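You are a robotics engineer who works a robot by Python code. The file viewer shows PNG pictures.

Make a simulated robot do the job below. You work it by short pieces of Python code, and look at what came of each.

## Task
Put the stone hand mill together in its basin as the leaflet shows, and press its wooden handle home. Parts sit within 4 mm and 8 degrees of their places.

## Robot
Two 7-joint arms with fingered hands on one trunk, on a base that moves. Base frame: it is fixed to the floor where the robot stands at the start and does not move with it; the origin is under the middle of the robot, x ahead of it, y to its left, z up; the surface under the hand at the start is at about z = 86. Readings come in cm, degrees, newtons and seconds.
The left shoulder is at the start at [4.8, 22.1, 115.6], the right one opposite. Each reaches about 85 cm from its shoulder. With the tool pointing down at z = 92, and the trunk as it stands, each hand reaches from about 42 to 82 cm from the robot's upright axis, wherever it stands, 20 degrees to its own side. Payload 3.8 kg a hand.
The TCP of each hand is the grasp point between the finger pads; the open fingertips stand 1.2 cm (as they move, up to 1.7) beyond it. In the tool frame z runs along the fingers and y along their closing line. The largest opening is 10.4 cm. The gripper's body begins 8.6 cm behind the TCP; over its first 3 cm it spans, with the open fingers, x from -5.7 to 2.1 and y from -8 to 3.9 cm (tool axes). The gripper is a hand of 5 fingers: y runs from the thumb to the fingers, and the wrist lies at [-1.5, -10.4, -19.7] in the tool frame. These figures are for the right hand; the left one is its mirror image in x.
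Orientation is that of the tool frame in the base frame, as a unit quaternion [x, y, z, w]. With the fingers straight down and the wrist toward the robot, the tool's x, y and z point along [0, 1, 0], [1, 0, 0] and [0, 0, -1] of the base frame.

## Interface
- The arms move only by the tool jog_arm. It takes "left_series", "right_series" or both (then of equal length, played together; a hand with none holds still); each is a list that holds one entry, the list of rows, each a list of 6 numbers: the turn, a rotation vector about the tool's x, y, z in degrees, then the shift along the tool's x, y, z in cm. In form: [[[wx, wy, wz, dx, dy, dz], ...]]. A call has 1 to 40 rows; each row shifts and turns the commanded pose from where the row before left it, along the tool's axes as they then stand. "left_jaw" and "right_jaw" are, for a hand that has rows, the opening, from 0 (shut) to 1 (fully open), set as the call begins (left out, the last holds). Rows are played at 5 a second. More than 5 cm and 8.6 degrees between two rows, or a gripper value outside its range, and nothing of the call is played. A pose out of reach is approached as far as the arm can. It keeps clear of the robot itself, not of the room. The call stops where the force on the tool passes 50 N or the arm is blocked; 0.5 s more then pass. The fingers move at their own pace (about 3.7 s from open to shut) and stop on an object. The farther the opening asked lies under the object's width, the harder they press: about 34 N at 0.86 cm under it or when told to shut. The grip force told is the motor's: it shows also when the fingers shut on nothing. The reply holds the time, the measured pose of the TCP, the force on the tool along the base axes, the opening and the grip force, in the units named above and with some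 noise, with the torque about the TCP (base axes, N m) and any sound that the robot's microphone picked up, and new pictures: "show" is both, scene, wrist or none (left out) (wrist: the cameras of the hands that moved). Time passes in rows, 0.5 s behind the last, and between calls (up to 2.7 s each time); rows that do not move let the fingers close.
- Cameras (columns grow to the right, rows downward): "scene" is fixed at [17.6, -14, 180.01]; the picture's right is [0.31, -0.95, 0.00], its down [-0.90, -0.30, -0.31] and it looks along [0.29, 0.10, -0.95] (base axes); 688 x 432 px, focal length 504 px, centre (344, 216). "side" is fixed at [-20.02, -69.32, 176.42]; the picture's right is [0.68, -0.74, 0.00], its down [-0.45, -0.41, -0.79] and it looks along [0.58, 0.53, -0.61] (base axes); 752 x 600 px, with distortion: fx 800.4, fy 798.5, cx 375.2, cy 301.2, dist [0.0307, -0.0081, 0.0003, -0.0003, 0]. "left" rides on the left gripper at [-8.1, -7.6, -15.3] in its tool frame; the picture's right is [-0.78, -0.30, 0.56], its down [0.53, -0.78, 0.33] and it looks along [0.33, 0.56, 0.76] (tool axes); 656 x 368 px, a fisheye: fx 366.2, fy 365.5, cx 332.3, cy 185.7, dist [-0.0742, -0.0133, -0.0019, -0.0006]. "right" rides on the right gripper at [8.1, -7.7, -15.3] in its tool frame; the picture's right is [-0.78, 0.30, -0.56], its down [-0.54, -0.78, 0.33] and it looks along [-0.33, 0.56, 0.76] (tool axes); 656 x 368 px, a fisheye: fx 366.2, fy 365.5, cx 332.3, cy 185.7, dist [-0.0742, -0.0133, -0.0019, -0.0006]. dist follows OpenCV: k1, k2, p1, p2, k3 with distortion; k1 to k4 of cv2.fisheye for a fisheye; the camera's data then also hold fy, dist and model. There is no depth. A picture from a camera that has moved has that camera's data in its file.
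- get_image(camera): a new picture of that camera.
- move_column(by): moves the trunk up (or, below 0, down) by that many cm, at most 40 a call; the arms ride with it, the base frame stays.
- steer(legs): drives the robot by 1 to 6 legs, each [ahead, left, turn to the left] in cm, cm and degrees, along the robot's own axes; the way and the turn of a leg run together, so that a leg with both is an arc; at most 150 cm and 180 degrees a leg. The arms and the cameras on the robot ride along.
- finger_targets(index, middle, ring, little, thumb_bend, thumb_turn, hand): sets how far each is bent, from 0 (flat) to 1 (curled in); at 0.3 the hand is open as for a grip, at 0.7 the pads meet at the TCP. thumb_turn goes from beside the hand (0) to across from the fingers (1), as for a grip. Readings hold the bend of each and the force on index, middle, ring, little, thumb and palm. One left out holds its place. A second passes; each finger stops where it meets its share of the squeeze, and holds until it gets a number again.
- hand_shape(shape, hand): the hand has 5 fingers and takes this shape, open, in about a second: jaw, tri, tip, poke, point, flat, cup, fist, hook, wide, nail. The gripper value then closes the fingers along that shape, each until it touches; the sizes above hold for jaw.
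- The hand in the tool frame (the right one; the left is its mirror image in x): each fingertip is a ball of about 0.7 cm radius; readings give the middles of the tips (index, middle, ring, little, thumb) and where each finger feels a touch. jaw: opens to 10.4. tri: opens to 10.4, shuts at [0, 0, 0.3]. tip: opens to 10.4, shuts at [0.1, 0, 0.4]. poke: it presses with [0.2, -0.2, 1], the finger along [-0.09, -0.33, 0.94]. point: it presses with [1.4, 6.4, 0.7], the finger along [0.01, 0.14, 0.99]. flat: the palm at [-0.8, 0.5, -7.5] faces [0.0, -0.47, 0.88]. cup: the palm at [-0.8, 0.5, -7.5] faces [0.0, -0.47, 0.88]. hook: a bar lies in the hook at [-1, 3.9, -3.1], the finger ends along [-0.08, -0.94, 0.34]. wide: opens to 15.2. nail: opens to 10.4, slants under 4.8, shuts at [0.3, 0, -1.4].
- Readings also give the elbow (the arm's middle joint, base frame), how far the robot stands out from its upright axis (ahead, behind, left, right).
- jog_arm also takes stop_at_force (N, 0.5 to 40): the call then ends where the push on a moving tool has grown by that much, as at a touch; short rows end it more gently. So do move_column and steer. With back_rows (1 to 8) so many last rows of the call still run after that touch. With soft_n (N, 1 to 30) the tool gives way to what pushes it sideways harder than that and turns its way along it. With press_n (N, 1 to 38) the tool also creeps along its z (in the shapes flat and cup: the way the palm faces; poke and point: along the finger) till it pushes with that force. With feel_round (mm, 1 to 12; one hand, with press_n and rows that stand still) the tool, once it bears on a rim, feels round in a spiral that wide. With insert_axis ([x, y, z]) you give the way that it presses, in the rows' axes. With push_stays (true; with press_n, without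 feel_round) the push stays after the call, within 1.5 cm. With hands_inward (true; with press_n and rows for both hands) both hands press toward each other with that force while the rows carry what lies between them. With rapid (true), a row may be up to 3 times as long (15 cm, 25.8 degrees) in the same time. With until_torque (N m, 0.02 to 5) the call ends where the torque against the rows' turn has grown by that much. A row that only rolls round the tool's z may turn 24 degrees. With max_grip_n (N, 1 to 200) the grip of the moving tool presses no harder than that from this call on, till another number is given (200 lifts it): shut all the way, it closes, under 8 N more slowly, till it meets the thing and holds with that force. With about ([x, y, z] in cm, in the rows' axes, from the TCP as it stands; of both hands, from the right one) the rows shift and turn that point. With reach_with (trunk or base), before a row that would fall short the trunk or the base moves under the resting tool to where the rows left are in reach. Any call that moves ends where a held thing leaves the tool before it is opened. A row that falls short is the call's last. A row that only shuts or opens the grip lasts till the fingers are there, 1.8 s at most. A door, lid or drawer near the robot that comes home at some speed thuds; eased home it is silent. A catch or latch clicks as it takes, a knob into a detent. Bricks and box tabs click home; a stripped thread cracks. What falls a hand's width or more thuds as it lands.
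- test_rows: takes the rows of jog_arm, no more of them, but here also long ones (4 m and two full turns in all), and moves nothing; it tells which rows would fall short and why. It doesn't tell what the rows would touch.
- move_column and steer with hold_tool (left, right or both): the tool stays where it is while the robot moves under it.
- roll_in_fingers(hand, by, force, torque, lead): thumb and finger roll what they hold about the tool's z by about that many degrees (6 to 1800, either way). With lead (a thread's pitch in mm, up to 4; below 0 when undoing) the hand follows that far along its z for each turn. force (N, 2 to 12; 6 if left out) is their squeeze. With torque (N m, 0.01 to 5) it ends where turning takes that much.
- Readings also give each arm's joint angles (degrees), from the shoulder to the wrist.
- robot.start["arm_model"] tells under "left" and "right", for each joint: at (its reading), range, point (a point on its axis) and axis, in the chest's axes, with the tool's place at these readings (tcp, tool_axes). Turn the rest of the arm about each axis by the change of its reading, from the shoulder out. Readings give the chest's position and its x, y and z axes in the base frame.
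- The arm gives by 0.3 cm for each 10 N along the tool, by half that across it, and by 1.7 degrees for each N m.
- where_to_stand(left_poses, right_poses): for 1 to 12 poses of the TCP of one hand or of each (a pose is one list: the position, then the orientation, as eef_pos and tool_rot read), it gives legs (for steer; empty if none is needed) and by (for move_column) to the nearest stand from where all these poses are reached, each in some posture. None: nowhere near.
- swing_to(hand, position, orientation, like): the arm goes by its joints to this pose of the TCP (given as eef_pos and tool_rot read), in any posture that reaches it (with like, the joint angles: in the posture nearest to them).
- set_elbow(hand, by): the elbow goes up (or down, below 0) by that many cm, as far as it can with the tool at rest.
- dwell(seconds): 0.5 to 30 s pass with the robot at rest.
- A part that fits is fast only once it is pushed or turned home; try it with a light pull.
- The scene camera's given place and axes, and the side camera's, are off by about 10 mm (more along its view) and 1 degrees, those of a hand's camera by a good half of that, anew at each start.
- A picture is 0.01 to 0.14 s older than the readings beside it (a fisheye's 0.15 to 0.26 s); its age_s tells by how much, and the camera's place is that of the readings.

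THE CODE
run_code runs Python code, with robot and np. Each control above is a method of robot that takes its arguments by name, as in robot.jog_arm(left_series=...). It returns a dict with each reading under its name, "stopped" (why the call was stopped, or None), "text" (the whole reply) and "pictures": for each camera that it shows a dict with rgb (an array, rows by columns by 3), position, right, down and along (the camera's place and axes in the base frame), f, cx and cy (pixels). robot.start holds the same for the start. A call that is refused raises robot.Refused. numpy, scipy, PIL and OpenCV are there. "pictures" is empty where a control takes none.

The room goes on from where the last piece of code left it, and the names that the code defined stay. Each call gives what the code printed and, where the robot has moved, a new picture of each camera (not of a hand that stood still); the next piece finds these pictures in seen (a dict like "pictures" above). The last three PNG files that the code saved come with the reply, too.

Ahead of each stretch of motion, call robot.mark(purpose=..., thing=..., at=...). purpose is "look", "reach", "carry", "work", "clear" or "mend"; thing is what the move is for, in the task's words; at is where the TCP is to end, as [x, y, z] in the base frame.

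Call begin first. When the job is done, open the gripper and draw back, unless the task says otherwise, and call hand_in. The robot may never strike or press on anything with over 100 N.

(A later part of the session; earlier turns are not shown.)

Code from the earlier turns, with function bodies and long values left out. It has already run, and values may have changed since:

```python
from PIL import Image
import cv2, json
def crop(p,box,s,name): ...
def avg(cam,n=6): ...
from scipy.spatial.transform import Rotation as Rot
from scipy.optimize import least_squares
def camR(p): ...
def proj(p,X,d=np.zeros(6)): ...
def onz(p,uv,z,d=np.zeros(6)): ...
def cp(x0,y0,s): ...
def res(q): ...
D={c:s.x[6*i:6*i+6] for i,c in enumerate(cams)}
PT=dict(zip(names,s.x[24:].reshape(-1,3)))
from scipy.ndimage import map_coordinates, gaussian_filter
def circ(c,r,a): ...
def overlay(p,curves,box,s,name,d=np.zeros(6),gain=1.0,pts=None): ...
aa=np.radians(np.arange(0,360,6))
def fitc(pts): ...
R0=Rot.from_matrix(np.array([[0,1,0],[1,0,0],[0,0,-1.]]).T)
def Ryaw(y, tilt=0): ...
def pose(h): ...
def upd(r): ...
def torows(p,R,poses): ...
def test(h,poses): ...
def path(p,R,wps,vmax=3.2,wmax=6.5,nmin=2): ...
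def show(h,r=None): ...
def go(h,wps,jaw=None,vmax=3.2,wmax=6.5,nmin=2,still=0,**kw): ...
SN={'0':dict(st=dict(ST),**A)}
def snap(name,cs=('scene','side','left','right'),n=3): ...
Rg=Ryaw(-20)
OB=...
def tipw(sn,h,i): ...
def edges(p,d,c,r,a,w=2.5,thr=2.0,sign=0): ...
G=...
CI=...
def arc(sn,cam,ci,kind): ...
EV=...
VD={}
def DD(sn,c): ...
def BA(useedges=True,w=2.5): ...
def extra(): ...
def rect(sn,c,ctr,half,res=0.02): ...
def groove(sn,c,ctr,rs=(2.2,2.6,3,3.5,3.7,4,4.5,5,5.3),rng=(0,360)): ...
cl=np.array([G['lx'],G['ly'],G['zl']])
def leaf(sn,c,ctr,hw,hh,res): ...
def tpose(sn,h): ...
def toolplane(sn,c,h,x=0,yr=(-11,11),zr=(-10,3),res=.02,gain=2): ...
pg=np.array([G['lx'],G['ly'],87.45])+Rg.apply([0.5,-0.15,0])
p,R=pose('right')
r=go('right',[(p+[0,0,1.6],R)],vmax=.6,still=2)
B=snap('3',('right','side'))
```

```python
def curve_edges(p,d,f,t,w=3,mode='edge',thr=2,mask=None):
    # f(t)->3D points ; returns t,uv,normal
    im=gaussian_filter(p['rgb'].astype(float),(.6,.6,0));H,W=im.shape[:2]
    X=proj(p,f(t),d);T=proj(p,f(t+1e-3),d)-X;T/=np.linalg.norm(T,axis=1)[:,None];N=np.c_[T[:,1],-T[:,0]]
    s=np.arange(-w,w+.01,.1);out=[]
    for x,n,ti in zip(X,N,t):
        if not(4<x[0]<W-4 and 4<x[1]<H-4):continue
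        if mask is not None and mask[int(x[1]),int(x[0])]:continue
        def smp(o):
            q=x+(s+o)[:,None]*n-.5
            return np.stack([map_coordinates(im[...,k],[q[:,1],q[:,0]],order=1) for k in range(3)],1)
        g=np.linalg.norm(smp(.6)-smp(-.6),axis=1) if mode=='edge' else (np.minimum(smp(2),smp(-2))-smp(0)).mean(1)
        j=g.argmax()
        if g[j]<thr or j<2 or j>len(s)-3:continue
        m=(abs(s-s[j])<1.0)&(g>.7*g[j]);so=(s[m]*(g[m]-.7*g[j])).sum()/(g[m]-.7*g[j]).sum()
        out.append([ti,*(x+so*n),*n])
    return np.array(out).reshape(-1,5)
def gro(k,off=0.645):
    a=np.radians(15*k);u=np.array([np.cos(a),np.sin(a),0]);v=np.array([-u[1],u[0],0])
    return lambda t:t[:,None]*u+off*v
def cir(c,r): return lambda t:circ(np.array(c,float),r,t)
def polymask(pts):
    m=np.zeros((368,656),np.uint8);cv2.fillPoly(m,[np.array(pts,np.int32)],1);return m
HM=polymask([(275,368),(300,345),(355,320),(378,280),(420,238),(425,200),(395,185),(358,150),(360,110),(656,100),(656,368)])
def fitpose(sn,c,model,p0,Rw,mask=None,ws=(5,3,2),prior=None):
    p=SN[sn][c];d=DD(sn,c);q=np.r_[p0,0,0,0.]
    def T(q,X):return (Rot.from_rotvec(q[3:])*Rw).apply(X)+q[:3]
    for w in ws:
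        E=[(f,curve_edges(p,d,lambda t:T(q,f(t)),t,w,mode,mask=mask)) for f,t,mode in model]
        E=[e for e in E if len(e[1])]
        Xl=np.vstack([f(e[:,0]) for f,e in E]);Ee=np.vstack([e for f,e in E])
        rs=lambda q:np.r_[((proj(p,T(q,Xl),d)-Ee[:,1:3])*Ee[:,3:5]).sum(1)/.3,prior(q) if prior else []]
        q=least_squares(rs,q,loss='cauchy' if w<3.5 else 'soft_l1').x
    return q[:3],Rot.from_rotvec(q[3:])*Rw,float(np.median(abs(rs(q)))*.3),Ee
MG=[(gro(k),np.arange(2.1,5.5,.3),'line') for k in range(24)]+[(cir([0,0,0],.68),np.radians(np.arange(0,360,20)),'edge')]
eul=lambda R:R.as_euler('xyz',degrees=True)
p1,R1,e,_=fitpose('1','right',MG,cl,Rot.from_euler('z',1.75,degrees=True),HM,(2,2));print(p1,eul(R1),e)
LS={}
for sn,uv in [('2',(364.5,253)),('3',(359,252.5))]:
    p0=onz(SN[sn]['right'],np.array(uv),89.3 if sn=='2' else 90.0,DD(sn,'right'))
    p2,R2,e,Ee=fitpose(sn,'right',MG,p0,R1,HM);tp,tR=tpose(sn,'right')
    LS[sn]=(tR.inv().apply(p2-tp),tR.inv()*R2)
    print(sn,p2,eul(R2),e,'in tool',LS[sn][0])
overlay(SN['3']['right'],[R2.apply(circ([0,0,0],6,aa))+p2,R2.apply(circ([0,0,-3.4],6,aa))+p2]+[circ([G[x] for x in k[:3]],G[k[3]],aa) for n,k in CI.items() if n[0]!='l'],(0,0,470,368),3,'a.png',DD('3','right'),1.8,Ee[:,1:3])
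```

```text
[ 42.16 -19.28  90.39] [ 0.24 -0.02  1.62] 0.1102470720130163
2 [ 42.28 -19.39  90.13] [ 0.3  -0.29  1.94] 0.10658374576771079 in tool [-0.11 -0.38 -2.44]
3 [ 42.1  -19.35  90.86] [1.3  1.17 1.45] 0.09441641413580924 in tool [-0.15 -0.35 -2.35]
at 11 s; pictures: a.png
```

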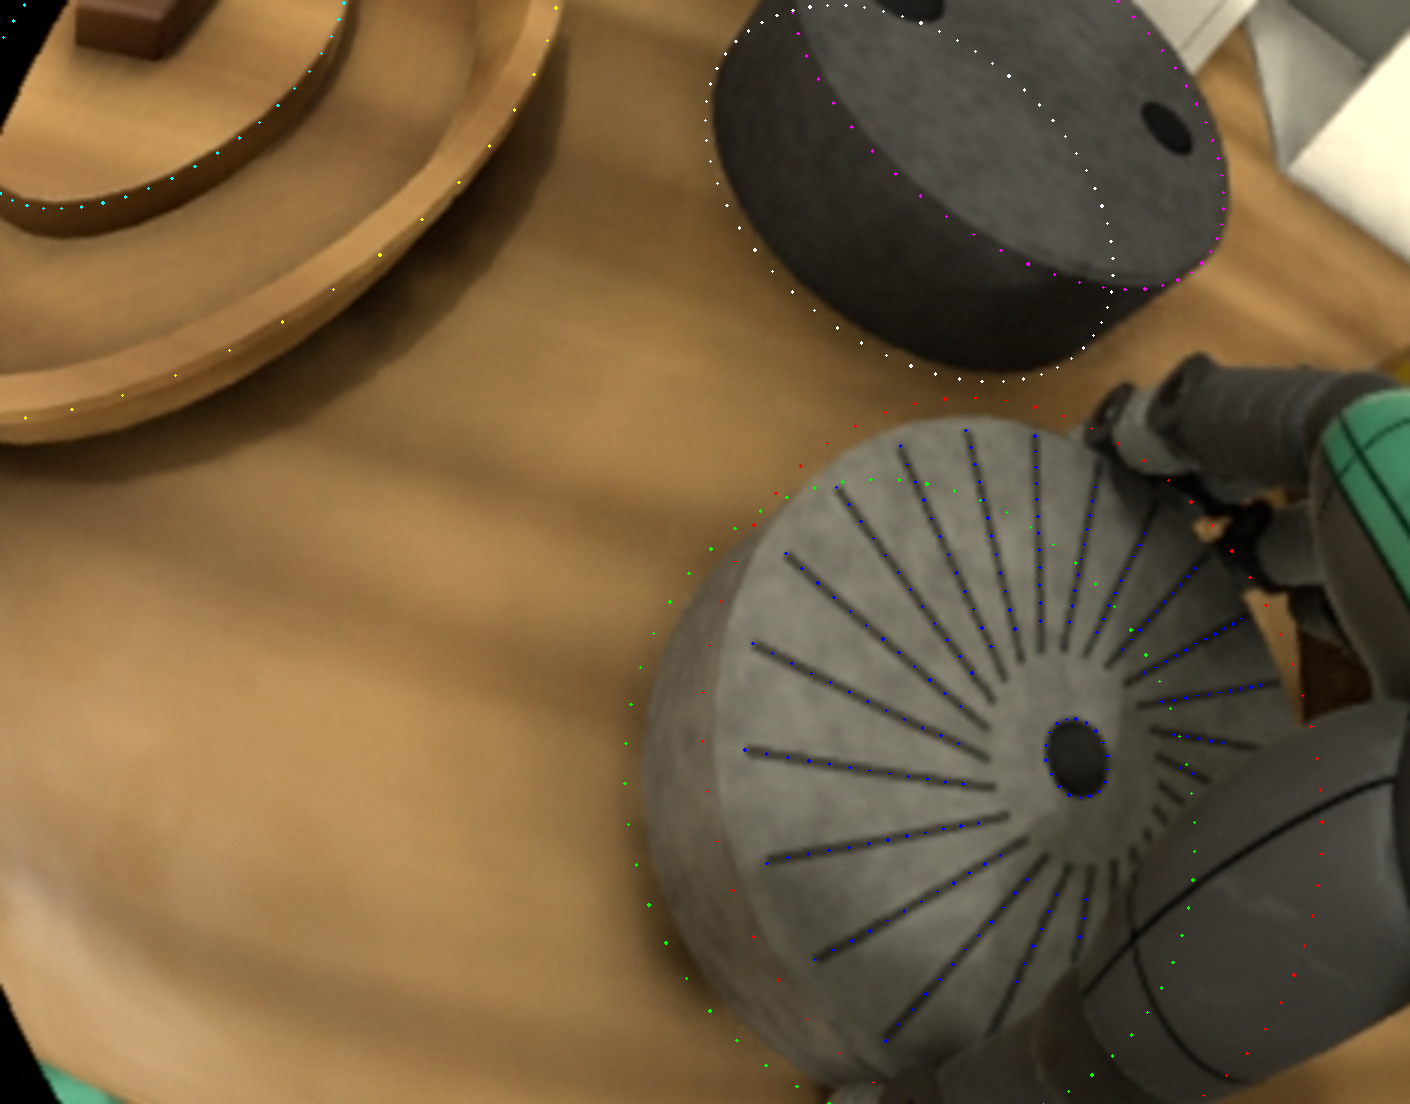

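```python
G.update(ru=5.95,rub=5.9,rlb=6.0)
CI['ut']=('ux','uy','zu','ru');CI['ub']=('ux','uy','zt','rub');CI['lb']=('lx','ly','zt','rlb')
EV=[e for e in EV if e[:3]!=('0','scene','lb')]
EV+=[('3','right','ped',(150,290)),('3','right','ub','near'),('3','right','ut',(250,350)),('3','right','rim',(170,270)),('1','right','rim',(180,330))]
r3=cp(0,0,3)
OB+=[('hh','3','right',r3(1167,128)),('n1','3','right',r3(1284,171))]
BA(w=4);print(BA(w=2));print(D,VD);print({k:round(float(v),2) for k,v in G.items()})
cl=np.array([G['lx'],G['ly'],G['zl']])
def mkMG(off,rh): return [(gro(k,off),np.arange(2.1,5.5,.3),'line') for k in range(24)]+[(cir([0,0,0],rh),np.radians(np.arange(0,360,20)),'edge'),(cir([0,0,0],G['rs']),np.radians(np.arange(0,360,3)),'edge')]
MG=mkMG(.68,.72)
p1,R1,e,_=fitpose('1','right',MG,cl,Rot.from_euler('z',1.75,degrees=True),HM,(2,2));print(p1,eul(R1),e)
for sn,uv in [('2',(364.5,253)),('3',(359,252.5))]:
    p0=onz(SN[sn]['right'],np.array(uv),89.3 if sn=='2' else 90.0,DD(sn,'right'))
    p2,R2,e,Ee=fitpose(sn,'right',MG,p0,R1,HM);tp,tR=tpose(sn,'right')
    LS[sn]=(tR.inv().apply(p2-tp),tR.inv()*R2)
    print(sn,p2,eul(R2),e,'in tool',LS[sn][0])
overlay(SN['3']['right'],[R2.apply(circ([0,0,0],6,aa))+p2,R2.apply(circ([0,0,-3.4],6,aa))+p2]+[circ([G[x] for x in k[:3]],G[k[3]],aa) for n,k in CI.items() if n[0]!='l'],(0,0,470,368),3,'a.png',DD('3','right'),1.8,Ee[:,1:3])
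```

```text
[('0', 'scene', 'ped', 72, 0.1), ('0', 'side', 'ped', 72, 0.07), ('0', 'left', 'ped', 72, 0.08), ('0', 'right', 'ped', 51, 0.07), ('1', 'right', 'ped', 72, 0.13), ('0', 'scene', 'rim', 38, 0.09), ('0', 'side', 'rim', 34, 0.09), ('0', 'left', 'rim', 44, 0.09), ('0', 'scene', 'lt', 37, 0.23), ('0', 'side', 'lt', 34, 0.22), ('1', 'right', 'lt', 44, 0.27), ('1', 'right', 'lb', 20, 0.17), ('0', 'scene', 'ut', 33, 0.15), ('1', 'side', 'ut', 31, 0.27), ('1', 'right', 'ut', 37, 0.17), ('0', 'right', 'ut', 47, 0.41), ('0', 'left', 'ut', 27, 0.15), ('0', 'scene', 'ub', 28, 0.06), ('1', 'side', 'ub', 30, 0.08), ('1', 'right', 'ub', 26, 0.13), ('0', 'left', 'ub', 23, 0.08), ('3', 'right', 'ped', 22, 0.19), ('3', 'right', 'ub', 26, 0.14), ('3', 'right', 'ut', 15, 0.2), ('3', 'right', 'rim', 12, 0.14), ('1', 'right', 'rim', 24, 0.36)]
{'scene': array([ 1.38, -0.13, -0.61,  0.34, -0.01,  0.96]), 'side': array([-0.24, -0.28, -0.98, -0.4 ,  0.45,  0.09]), 'left': array([-0.07, -0.02,  0.57,  0.46, -0.19, -0.81]), 'right': array([-0.03, -0.09,  0.46, -0.32,  0.47, -0.69])} {('0', 'left'): array([-0.  , -0.  ,  0.  ,  0.01, -0.01, -0.01]), ('0', 'right'): array([-0.02, -0.  ,  0.01, -0.03, -0.02, -0.02]), ('1', 'right'): array([ 0.03, -0.02, -0.03,  0.23,  0.29, -0.  ]), ('3', 'right'): array([-0.01,  0.02,  0.02, -0.09, -0.06,  0.  ])}
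{'bx': 52.77, 'by': 0.72, 'zp': 88.21, 'rp': 4.97, 'zr': 89.26, 'rr': 9.54, 'lx': 42.33, 'ly': -19.85, 'zl': 89.58, 'rs': 5.95, 'ux': 57.5, 'uy': -18.82, 'zu': 90.52, 'zt': 86.23, 'ru': 5.99, 'rub': 6.0, 'rlb': 6.01}
[ 42.4  -19.96  89.46] [0.24 0.05 1.54] 0.12130886606154684
2 [ 42.46 -20.07  89.42] [ 0.39 -0.09  1.9 ] 0.13702632847208704 in tool [-0.69  0.02 -1.72]
3 [ 42.1  -19.65  90.55] [1.34 1.4  1.02] 0.12004943294477136 in tool [-0.44 -0.24 -2.04]
at 11 s; pictures: a.png
```

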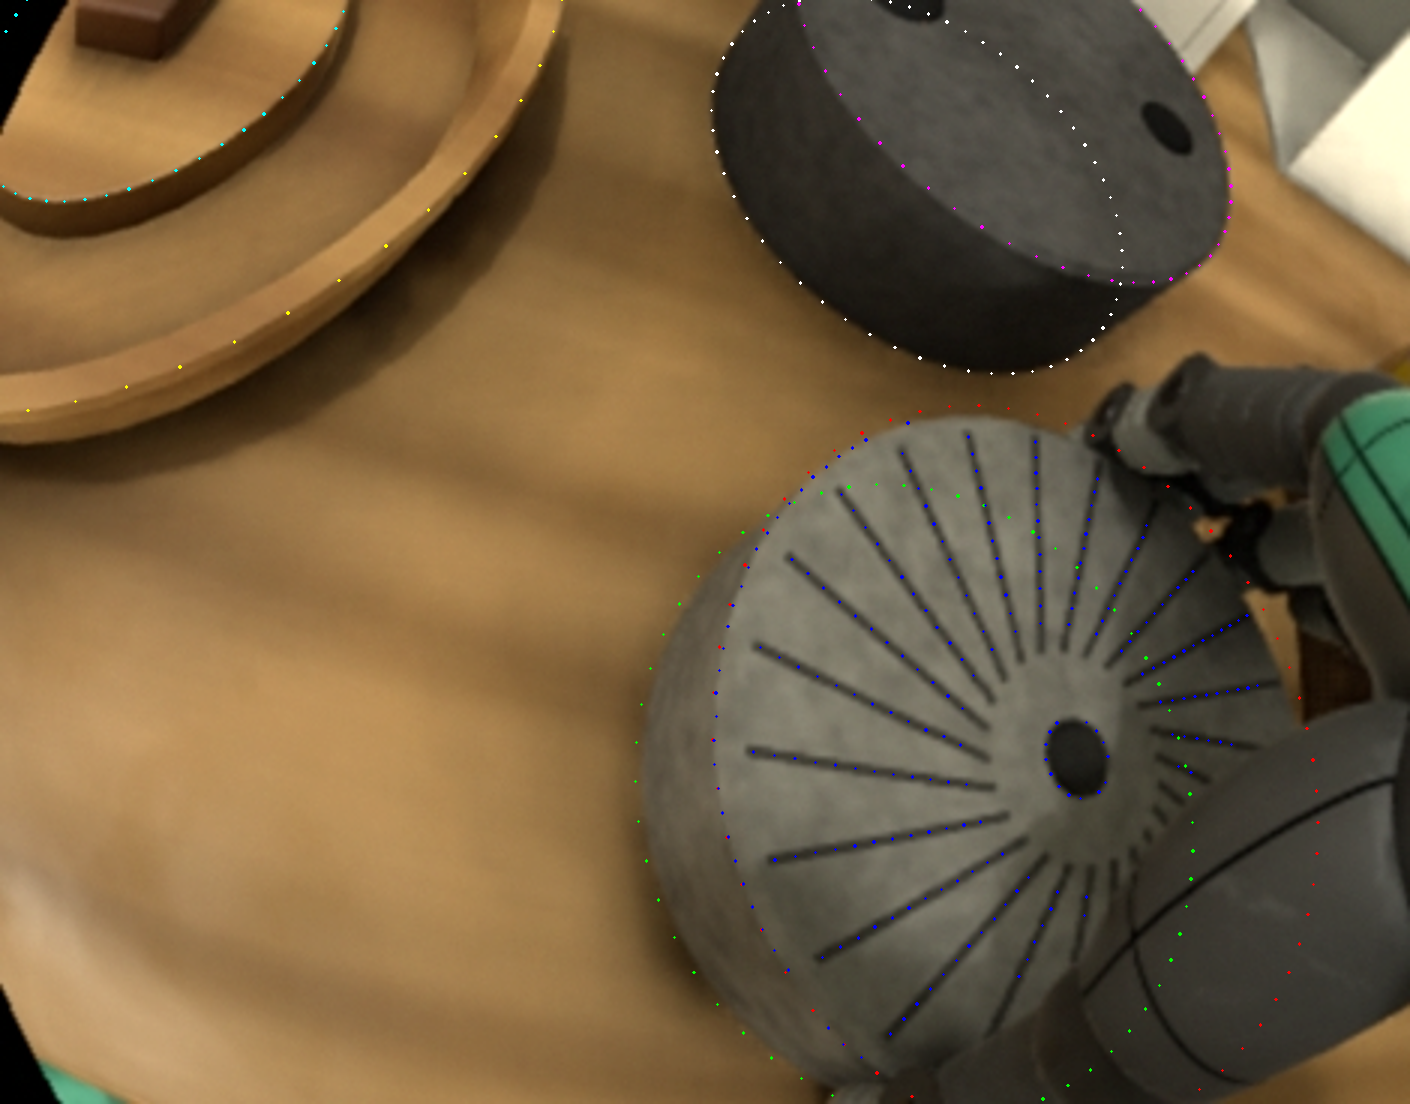

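```python
for i in range(3):
    q=robot.get_image(camera='right')['pictures']['right'];print(q['position'],q['along']*100)
tp,tR=tpose('3','right')
MG=mkMG(.68,.72)
p2,R2,e,Ee=fitpose('3','right',MG,onz(SN['3']['right'],np.array((359,252.5)),90.1,DD('3','right')),R2,HM,(3,3,2,2))
LS['3']=(tR.inv().apply(p2-tp),tR.inv()*R2);print(p2,eul(R2),e,LS['3'][0])
overlay(SN['3']['right'],[R2.apply(circ([0,0,0],6,aa))+p2,R2.apply(circ([0,0,-3.4],6,aa))+p2],(0,0,470,368),3,'a.png',DD('3','right'),1.8,Ee[:,1:3])
def toolfor(pos,Robj,intool):
    Rt=Robj*intool[1].inv();return np.array(pos)-Rt.apply(intool[0]),Rt
Rz=lambda a:Rot.from_euler('z',a,degrees=True)
tgt=toolfor([G['bx'],G['by'],89.6+3.4+1.2],Rz(-2.3),LS['3']);print(tgt[0],eul(tgt[1]*R0.inv()))
p,R=pose('right')
wp=[(p+[0,.8,3.6],R),([46.5,-8.5,93.3],tgt[1]),tgt]
print(test('right',path(p,R,wp,2.0)))
```

```text
[ 37.99  -9.11 103.97] [ 40.57 -50.23 -76.36]
[ 37.99  -9.11 103.97] [ 40.57 -50.23 -76.36]
[ 37.99  -9.11 103.97] [ 40.57 -50.23 -76.36]
[ 42.16 -19.81  90.34] [1.35 1.5  1.16] 0.09237724916929739 [-0.57 -0.13 -1.83]
[53.15  1.16 92.37] [ -0.52  -1.6  -23.47]
every row is in reach
right fingertips at the last pose, as now bent (base frame): [[59.6, -0.9, 93.5], [58.7, -2.5, 93.2], [57.6, -3.9, 93.3], [56.7, -5.1, 95.2], [47.4, 3.7, 92.8]]
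at 11 s; pictures: scene, side, a.png
```

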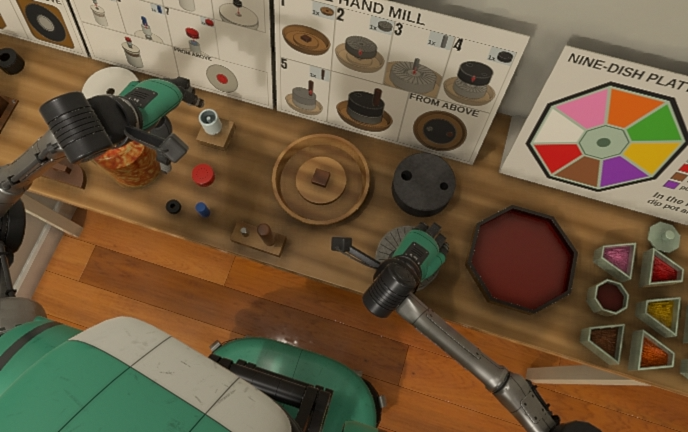

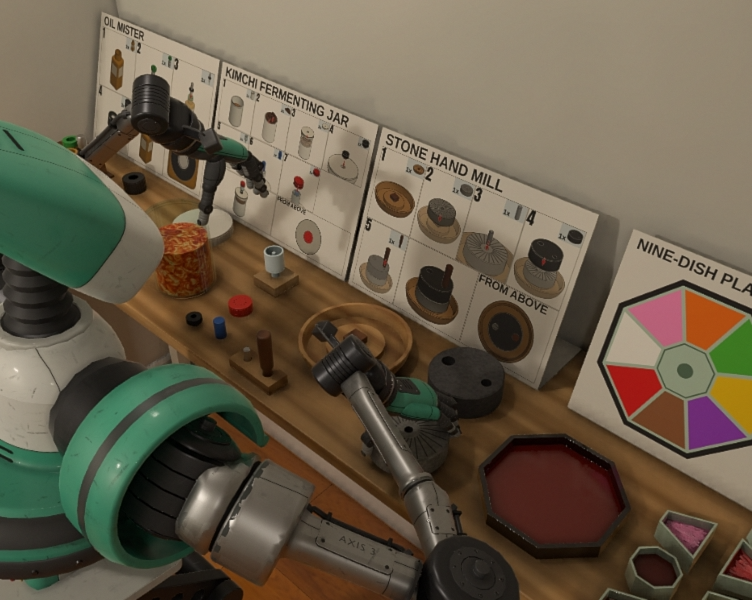

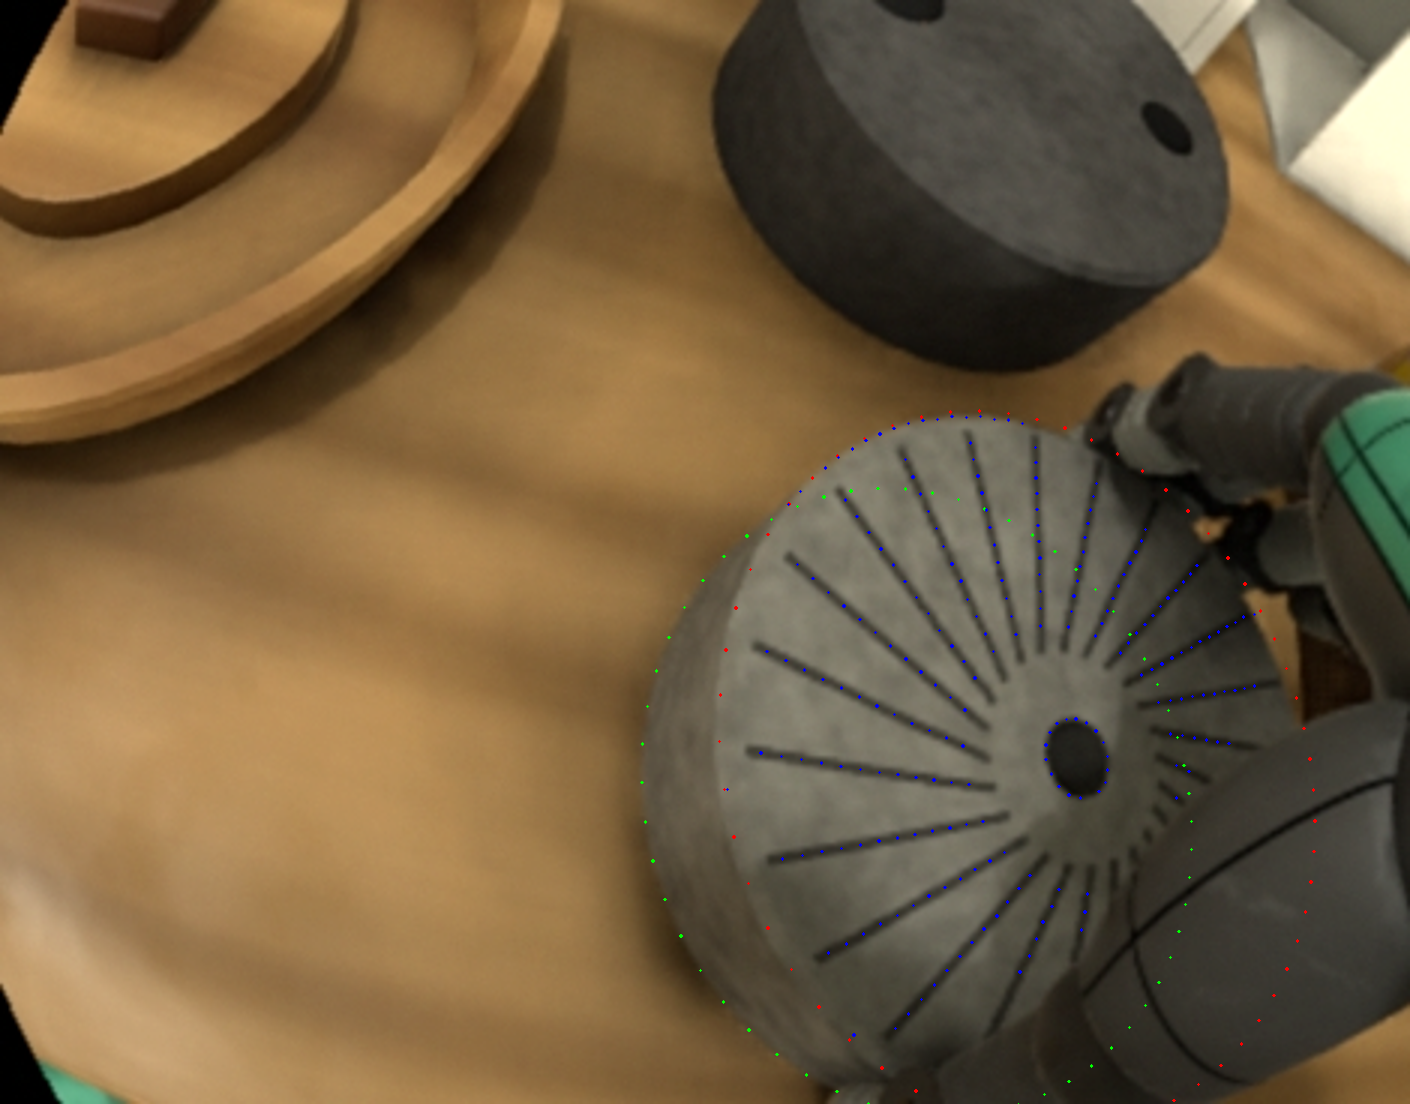

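```python
r=go('right',wp,vmax=2.2,still=1)
print(r['right_fingertips'],r['right_touch'],r['left_eef_pos'],r['right_joint angles'])
B=snap('4')
tp,tR=tpose('4','right')
p2,R2,e,Ee=fitpose('4','right',MG,tp+tR.apply(LS['3'][0]),tR*LS['3'][1],HM,(4,3,2,2))
LS['4']=(tR.inv().apply(p2-tp),tR.inv()*R2);print(p2,eul(R2),e,LS['4'][0])
def cur_(p2,R2,h=3.35): return [R2.apply(circ([0,0,0],6,aa))+p2,R2.apply(circ([0,0,-h],6,aa))+p2]+[circ([G[x] for x in k[:3]],G[k[3]],aa) for n,k in CI.items() if n in('ped','rim')]
overlay(B['right'],cur_(p2,R2),(60,0,530,368),3,'a.png',DD('4','right'),1.8,Ee[:,1:3])
overlay(B['side'],cur_(p2,R2),(280,270,440,400),7,'b.png',DD('4','side'),1.6)
overlay(B['left'],cur_(p2,R2),(456,40,656,250),5,'c.png',DD('4','left'),1.8)
```

```text
right t 15.8 pos [52.96  0.96 92.88] rot [ -0.4   -1.66 -23.41] F [0.1, -0.6, -10.4] T [0.02, 0.04, -0.02] w 11.54 g 34.1 ff [23.0, 11.2, 7.2, 0.0, 41.8, 0.1] stopped None
[[0.63, 6.71, -0.18], [-1.07, 6.55, 0.14], [-2.72, 6.09, -0.06], [-4.26, 5.88, -2.05], [0.14, -6.35, 0.05]] [[0.69, 6.15, -1.31], [-0.97, 6.19, 0.08], [-2.45, 5.67, -0.48], None, [0.11, -5.67, -1.57]] [45.58, 20.18, 110.57] [92.2, 16.4, -89.7, 96.1, -133.1, 98.0, -79.5]
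[52.87  0.36 94.29] [ 1.07 -0.64 -1.61] 0.13007284014436762 [-0.59  0.19 -1.41]
at 16 s; pictures: scene, right, side, a.png, b.png, c.png
```

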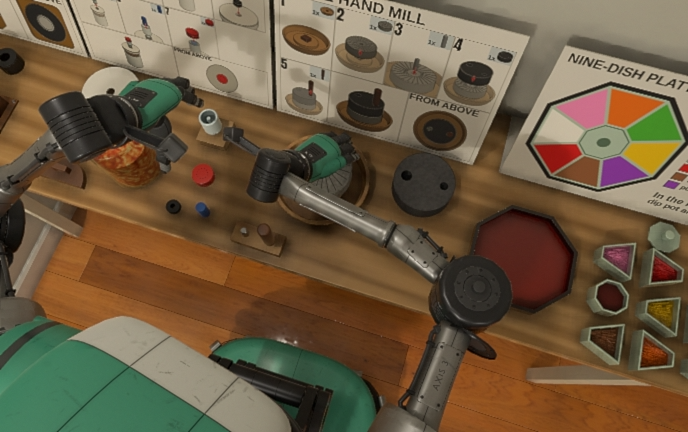

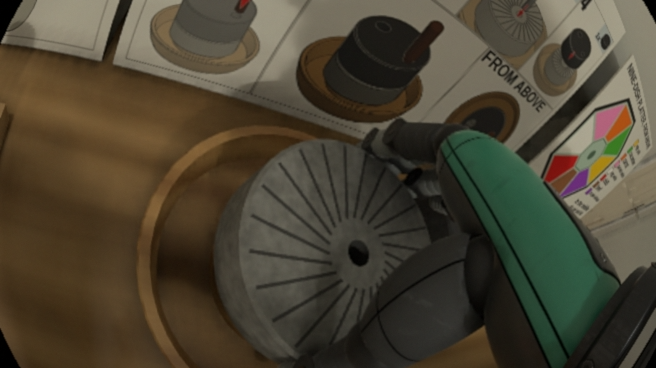

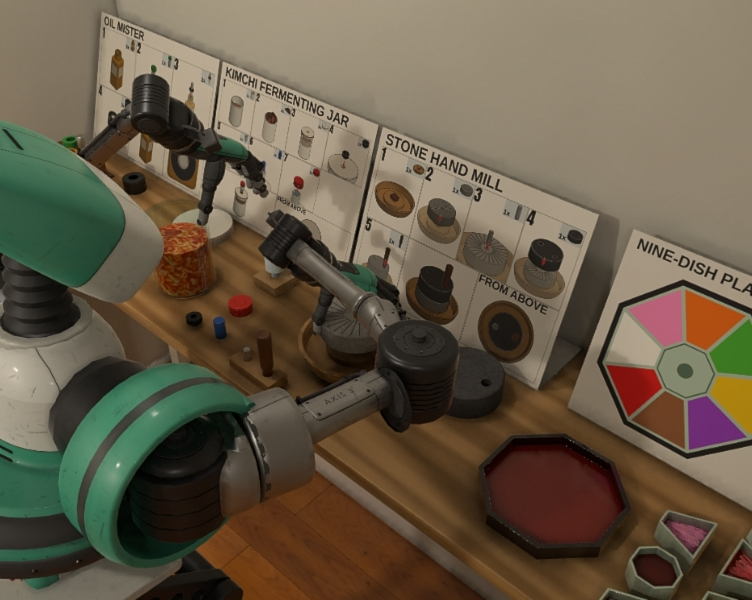

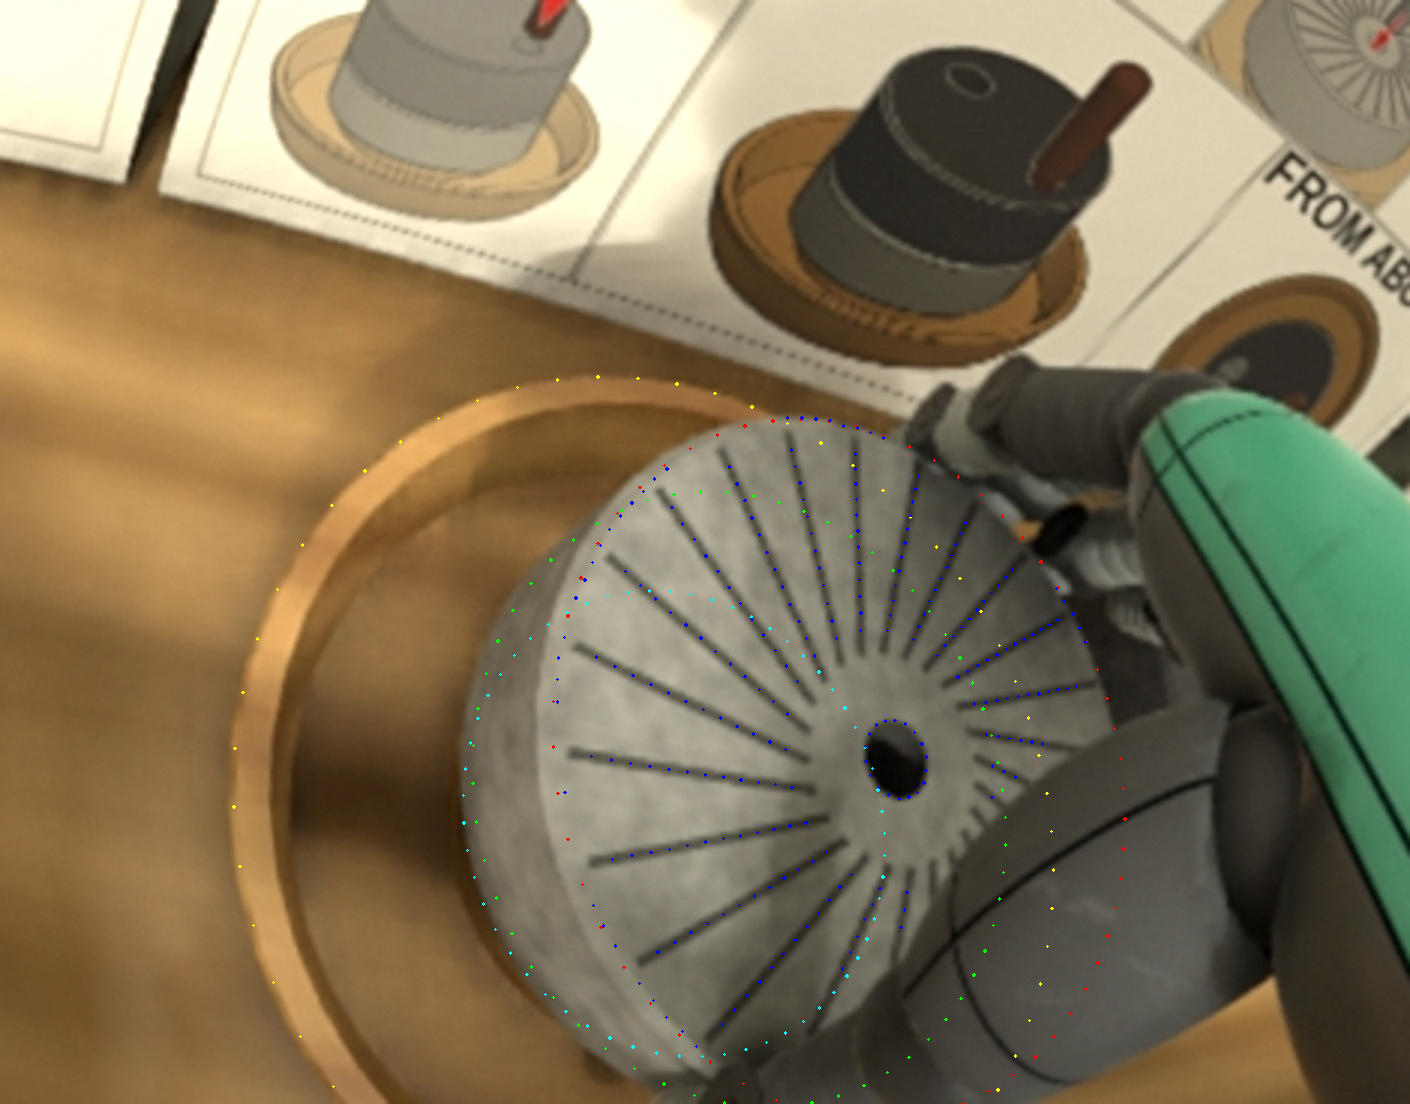

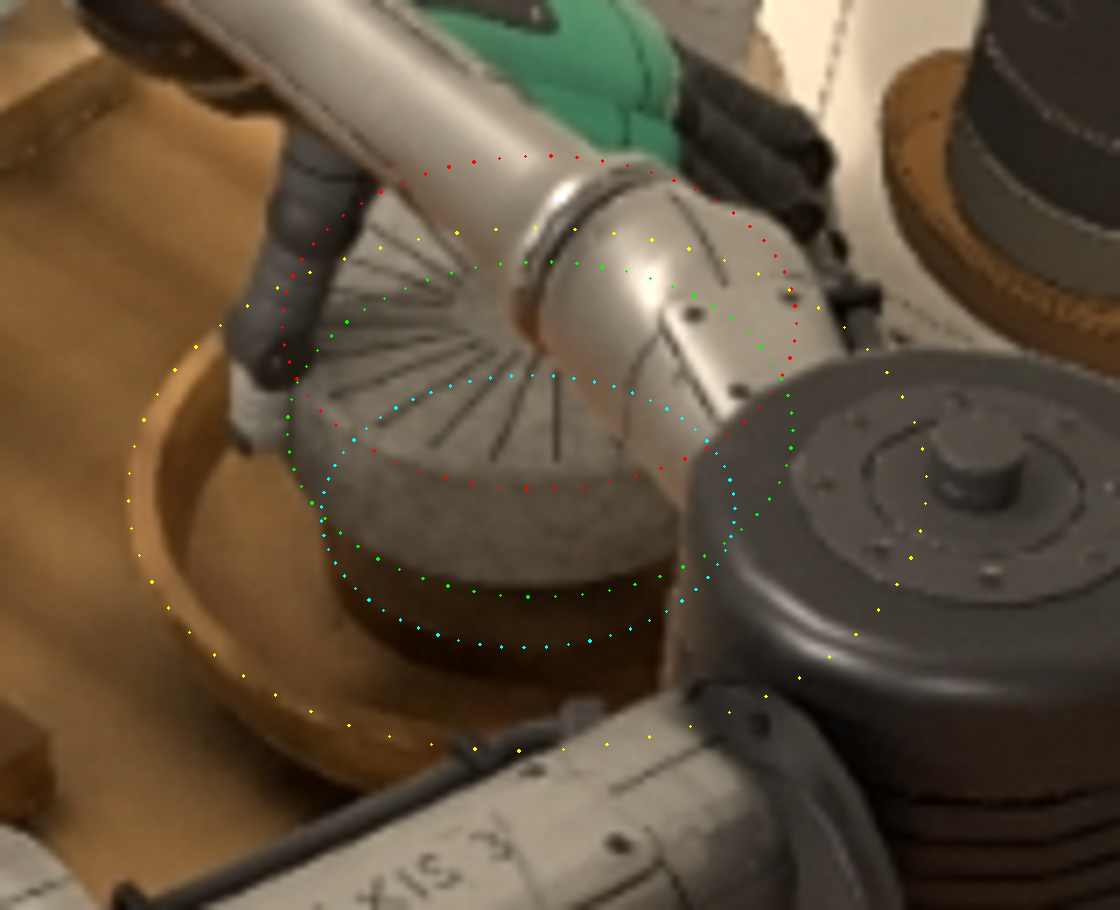

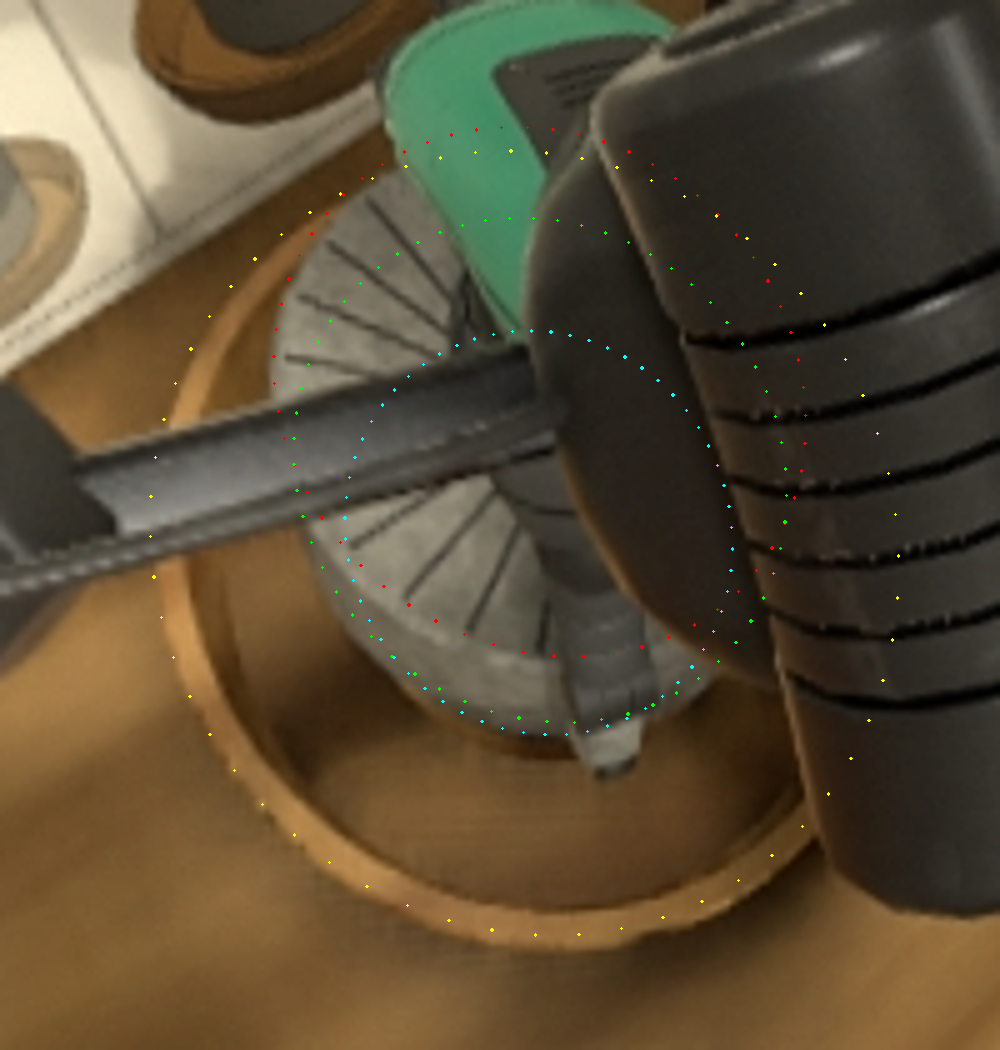

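```python
r4=cp(60,0,3);l4=cp(456,40,5)
OB+=[('l1','4','right',r4(571,280)),('leafBL','4','right',r4(160,193)),('a3','4','right',r4(1380,41)),('l1','4','left',l4(162,245))]
EV+=[('4','right','rim',(0,135)),('4','left','rim',(60,120))]
BA(w=4);print(BA(w=2)[-3:]);print(D,VD);print({k:round(float(v),2) for k,v in G.items()})
def fitmulti(sn,views,p0,Rw,ws=(4,3,2,2),prior=None):
    q=np.r_[p0,0,0,0.]
    def T(q,X):return (Rot.from_rotvec(q[3:])*Rw).apply(X)+q[:3]
    for w in ws:
        dat=[]
        for c,model,mask in views:
            p=SN[sn][c];d=DD(sn,c)
            E=[(f,curve_edges(p,d,lambda t:T(q,f(t)),t,w,mode,mask=mask)) for f,t,mode in model];E=[e for e in E if len(e[1])]
            dat.append((p,d,np.vstack([f(e[:,0]) for f,e in E]),np.vstack([e for f,e in E])))
        rs=lambda q:np.concatenate([((proj(p,T(q,Xl),d)-Ee[:,1:3])*Ee[:,3:5]).sum(1)/.3 for p,d,Xl,Ee in dat]+([prior(q)] if prior else []))
        q=least_squares(rs,q,loss='cauchy' if w<3.5 else 'soft_l1').x
    return q[:3],Rot.from_rotvec(q[3:])*Rw,float(np.median(abs(rs(q)))*.3),[x[3][:,1:3] for x in dat]
ar=lambda a,b,s=2:np.radians(np.arange(a,b,s))
MR=MG[:25]+[(cir([0,0,0],5.95),ar(-10,35,1.5),'edge'),(cir([0,0,-3.35],6.0),ar(70,145),'edge')]
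MS=[(cir([0,0,-3.35],6.0),ar(175,255,3),'edge')]
p2,R2,e,Es=fitmulti('4',[('right',MR,HM),('side',MS,None)],tp+tR.apply(LS['3'][0]),tR*LS['3'][1])
LS['4']=(tR.inv().apply(p2-tp),tR.inv()*R2);print(p2,eul(R2),e,LS['4'][0],'bottom',p2+R2.apply([0,0,-3.35]))
overlay(B['right'],cur_(p2,R2),(60,0,530,368),3,'a.png',DD('4','right'),1.8,Es[0])
overlay(B['side'],cur_(p2,R2),(280,270,440,400),7,'b.png',DD('4','side'),1.6)
overlay(B['left'],cur_(p2,R2),(456,40,656,250),5,'c.png',DD('4','left'),1.8)
print(np.mean([PT[k] for k in ['pp','pm','mm','mp']],0))
for a_,b_ in [('mp','pp'),('mm','pm'),('pm','pp'),('mm','mp')]:
    v=PT[b_]-PT[a_];print(np.degrees(np.arctan2(v[1],v[0])),np.linalg.norm(v))
```

```text
[('1', 'right', 'rim', 24, 0.39), ('4', 'right', 'rim', 26, 0.43), ('4', 'left', 'rim', 11, 0.14)]
{'scene': array([ 1.46, -0.11, -0.62,  0.33, -0.08,  0.97]), 'side': array([-0.22, -0.26, -0.97, -0.39,  0.42,  0.11]), 'left': array([-0.09, -0.01,  0.5 ,  0.54, -0.28, -0.82]), 'right': array([-0.02, -0.04,  0.43, -0.29,  0.42, -0.72])} {('0', 'left'): array([ 0.02,  0.03,  0.  , -0.08,  0.05,  0.02]), ('0', 'right'): array([-0.02,  0.  ,  0.01, -0.04, -0.02,  0.01]), ('1', 'right'): array([ 0.04, -0.02, -0.04,  0.2 ,  0.29,  0.02]), ('3', 'right'): array([-0.  ,  0.02,  0.01, -0.12, -0.05,  0.02]), ('4', 'left'): array([-0.02, -0.03,  0.  ,  0.14, -0.06, -0.04]), ('4', 'right'): array([-0.01,  0.  ,  0.01,  0.02, -0.  , -0.1 ])}
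{'bx': 52.7, 'by': 0.74, 'zp': 88.24, 'rp': 4.97, 'zr': 89.28, 'rr': 9.55, 'lx': 42.27, 'ly': -19.83, 'zl': 89.6, 'rs': 5.95, 'ux': 57.43, 'uy': -18.8, 'zu': 90.53, 'zt': 86.25, 'ru': 5.99, 'rub': 6.0, 'rlb': 6.0}
[52.75  0.64 94.59] [ 1.33 -0.55 -1.75] 0.13393169936613158 [-0.39 -0.02 -1.71] bottom [52.78  0.72 91.24]
[52.74  0.72 89.59]
-2.7537313912793446 2.844110631382371
-1.7513602306234173 2.884457631804449
87.96241481859394 2.807019309523931
87.15499790491933 2.857835205496012
at 16 s; pictures: a.png, b.png, c.png
```

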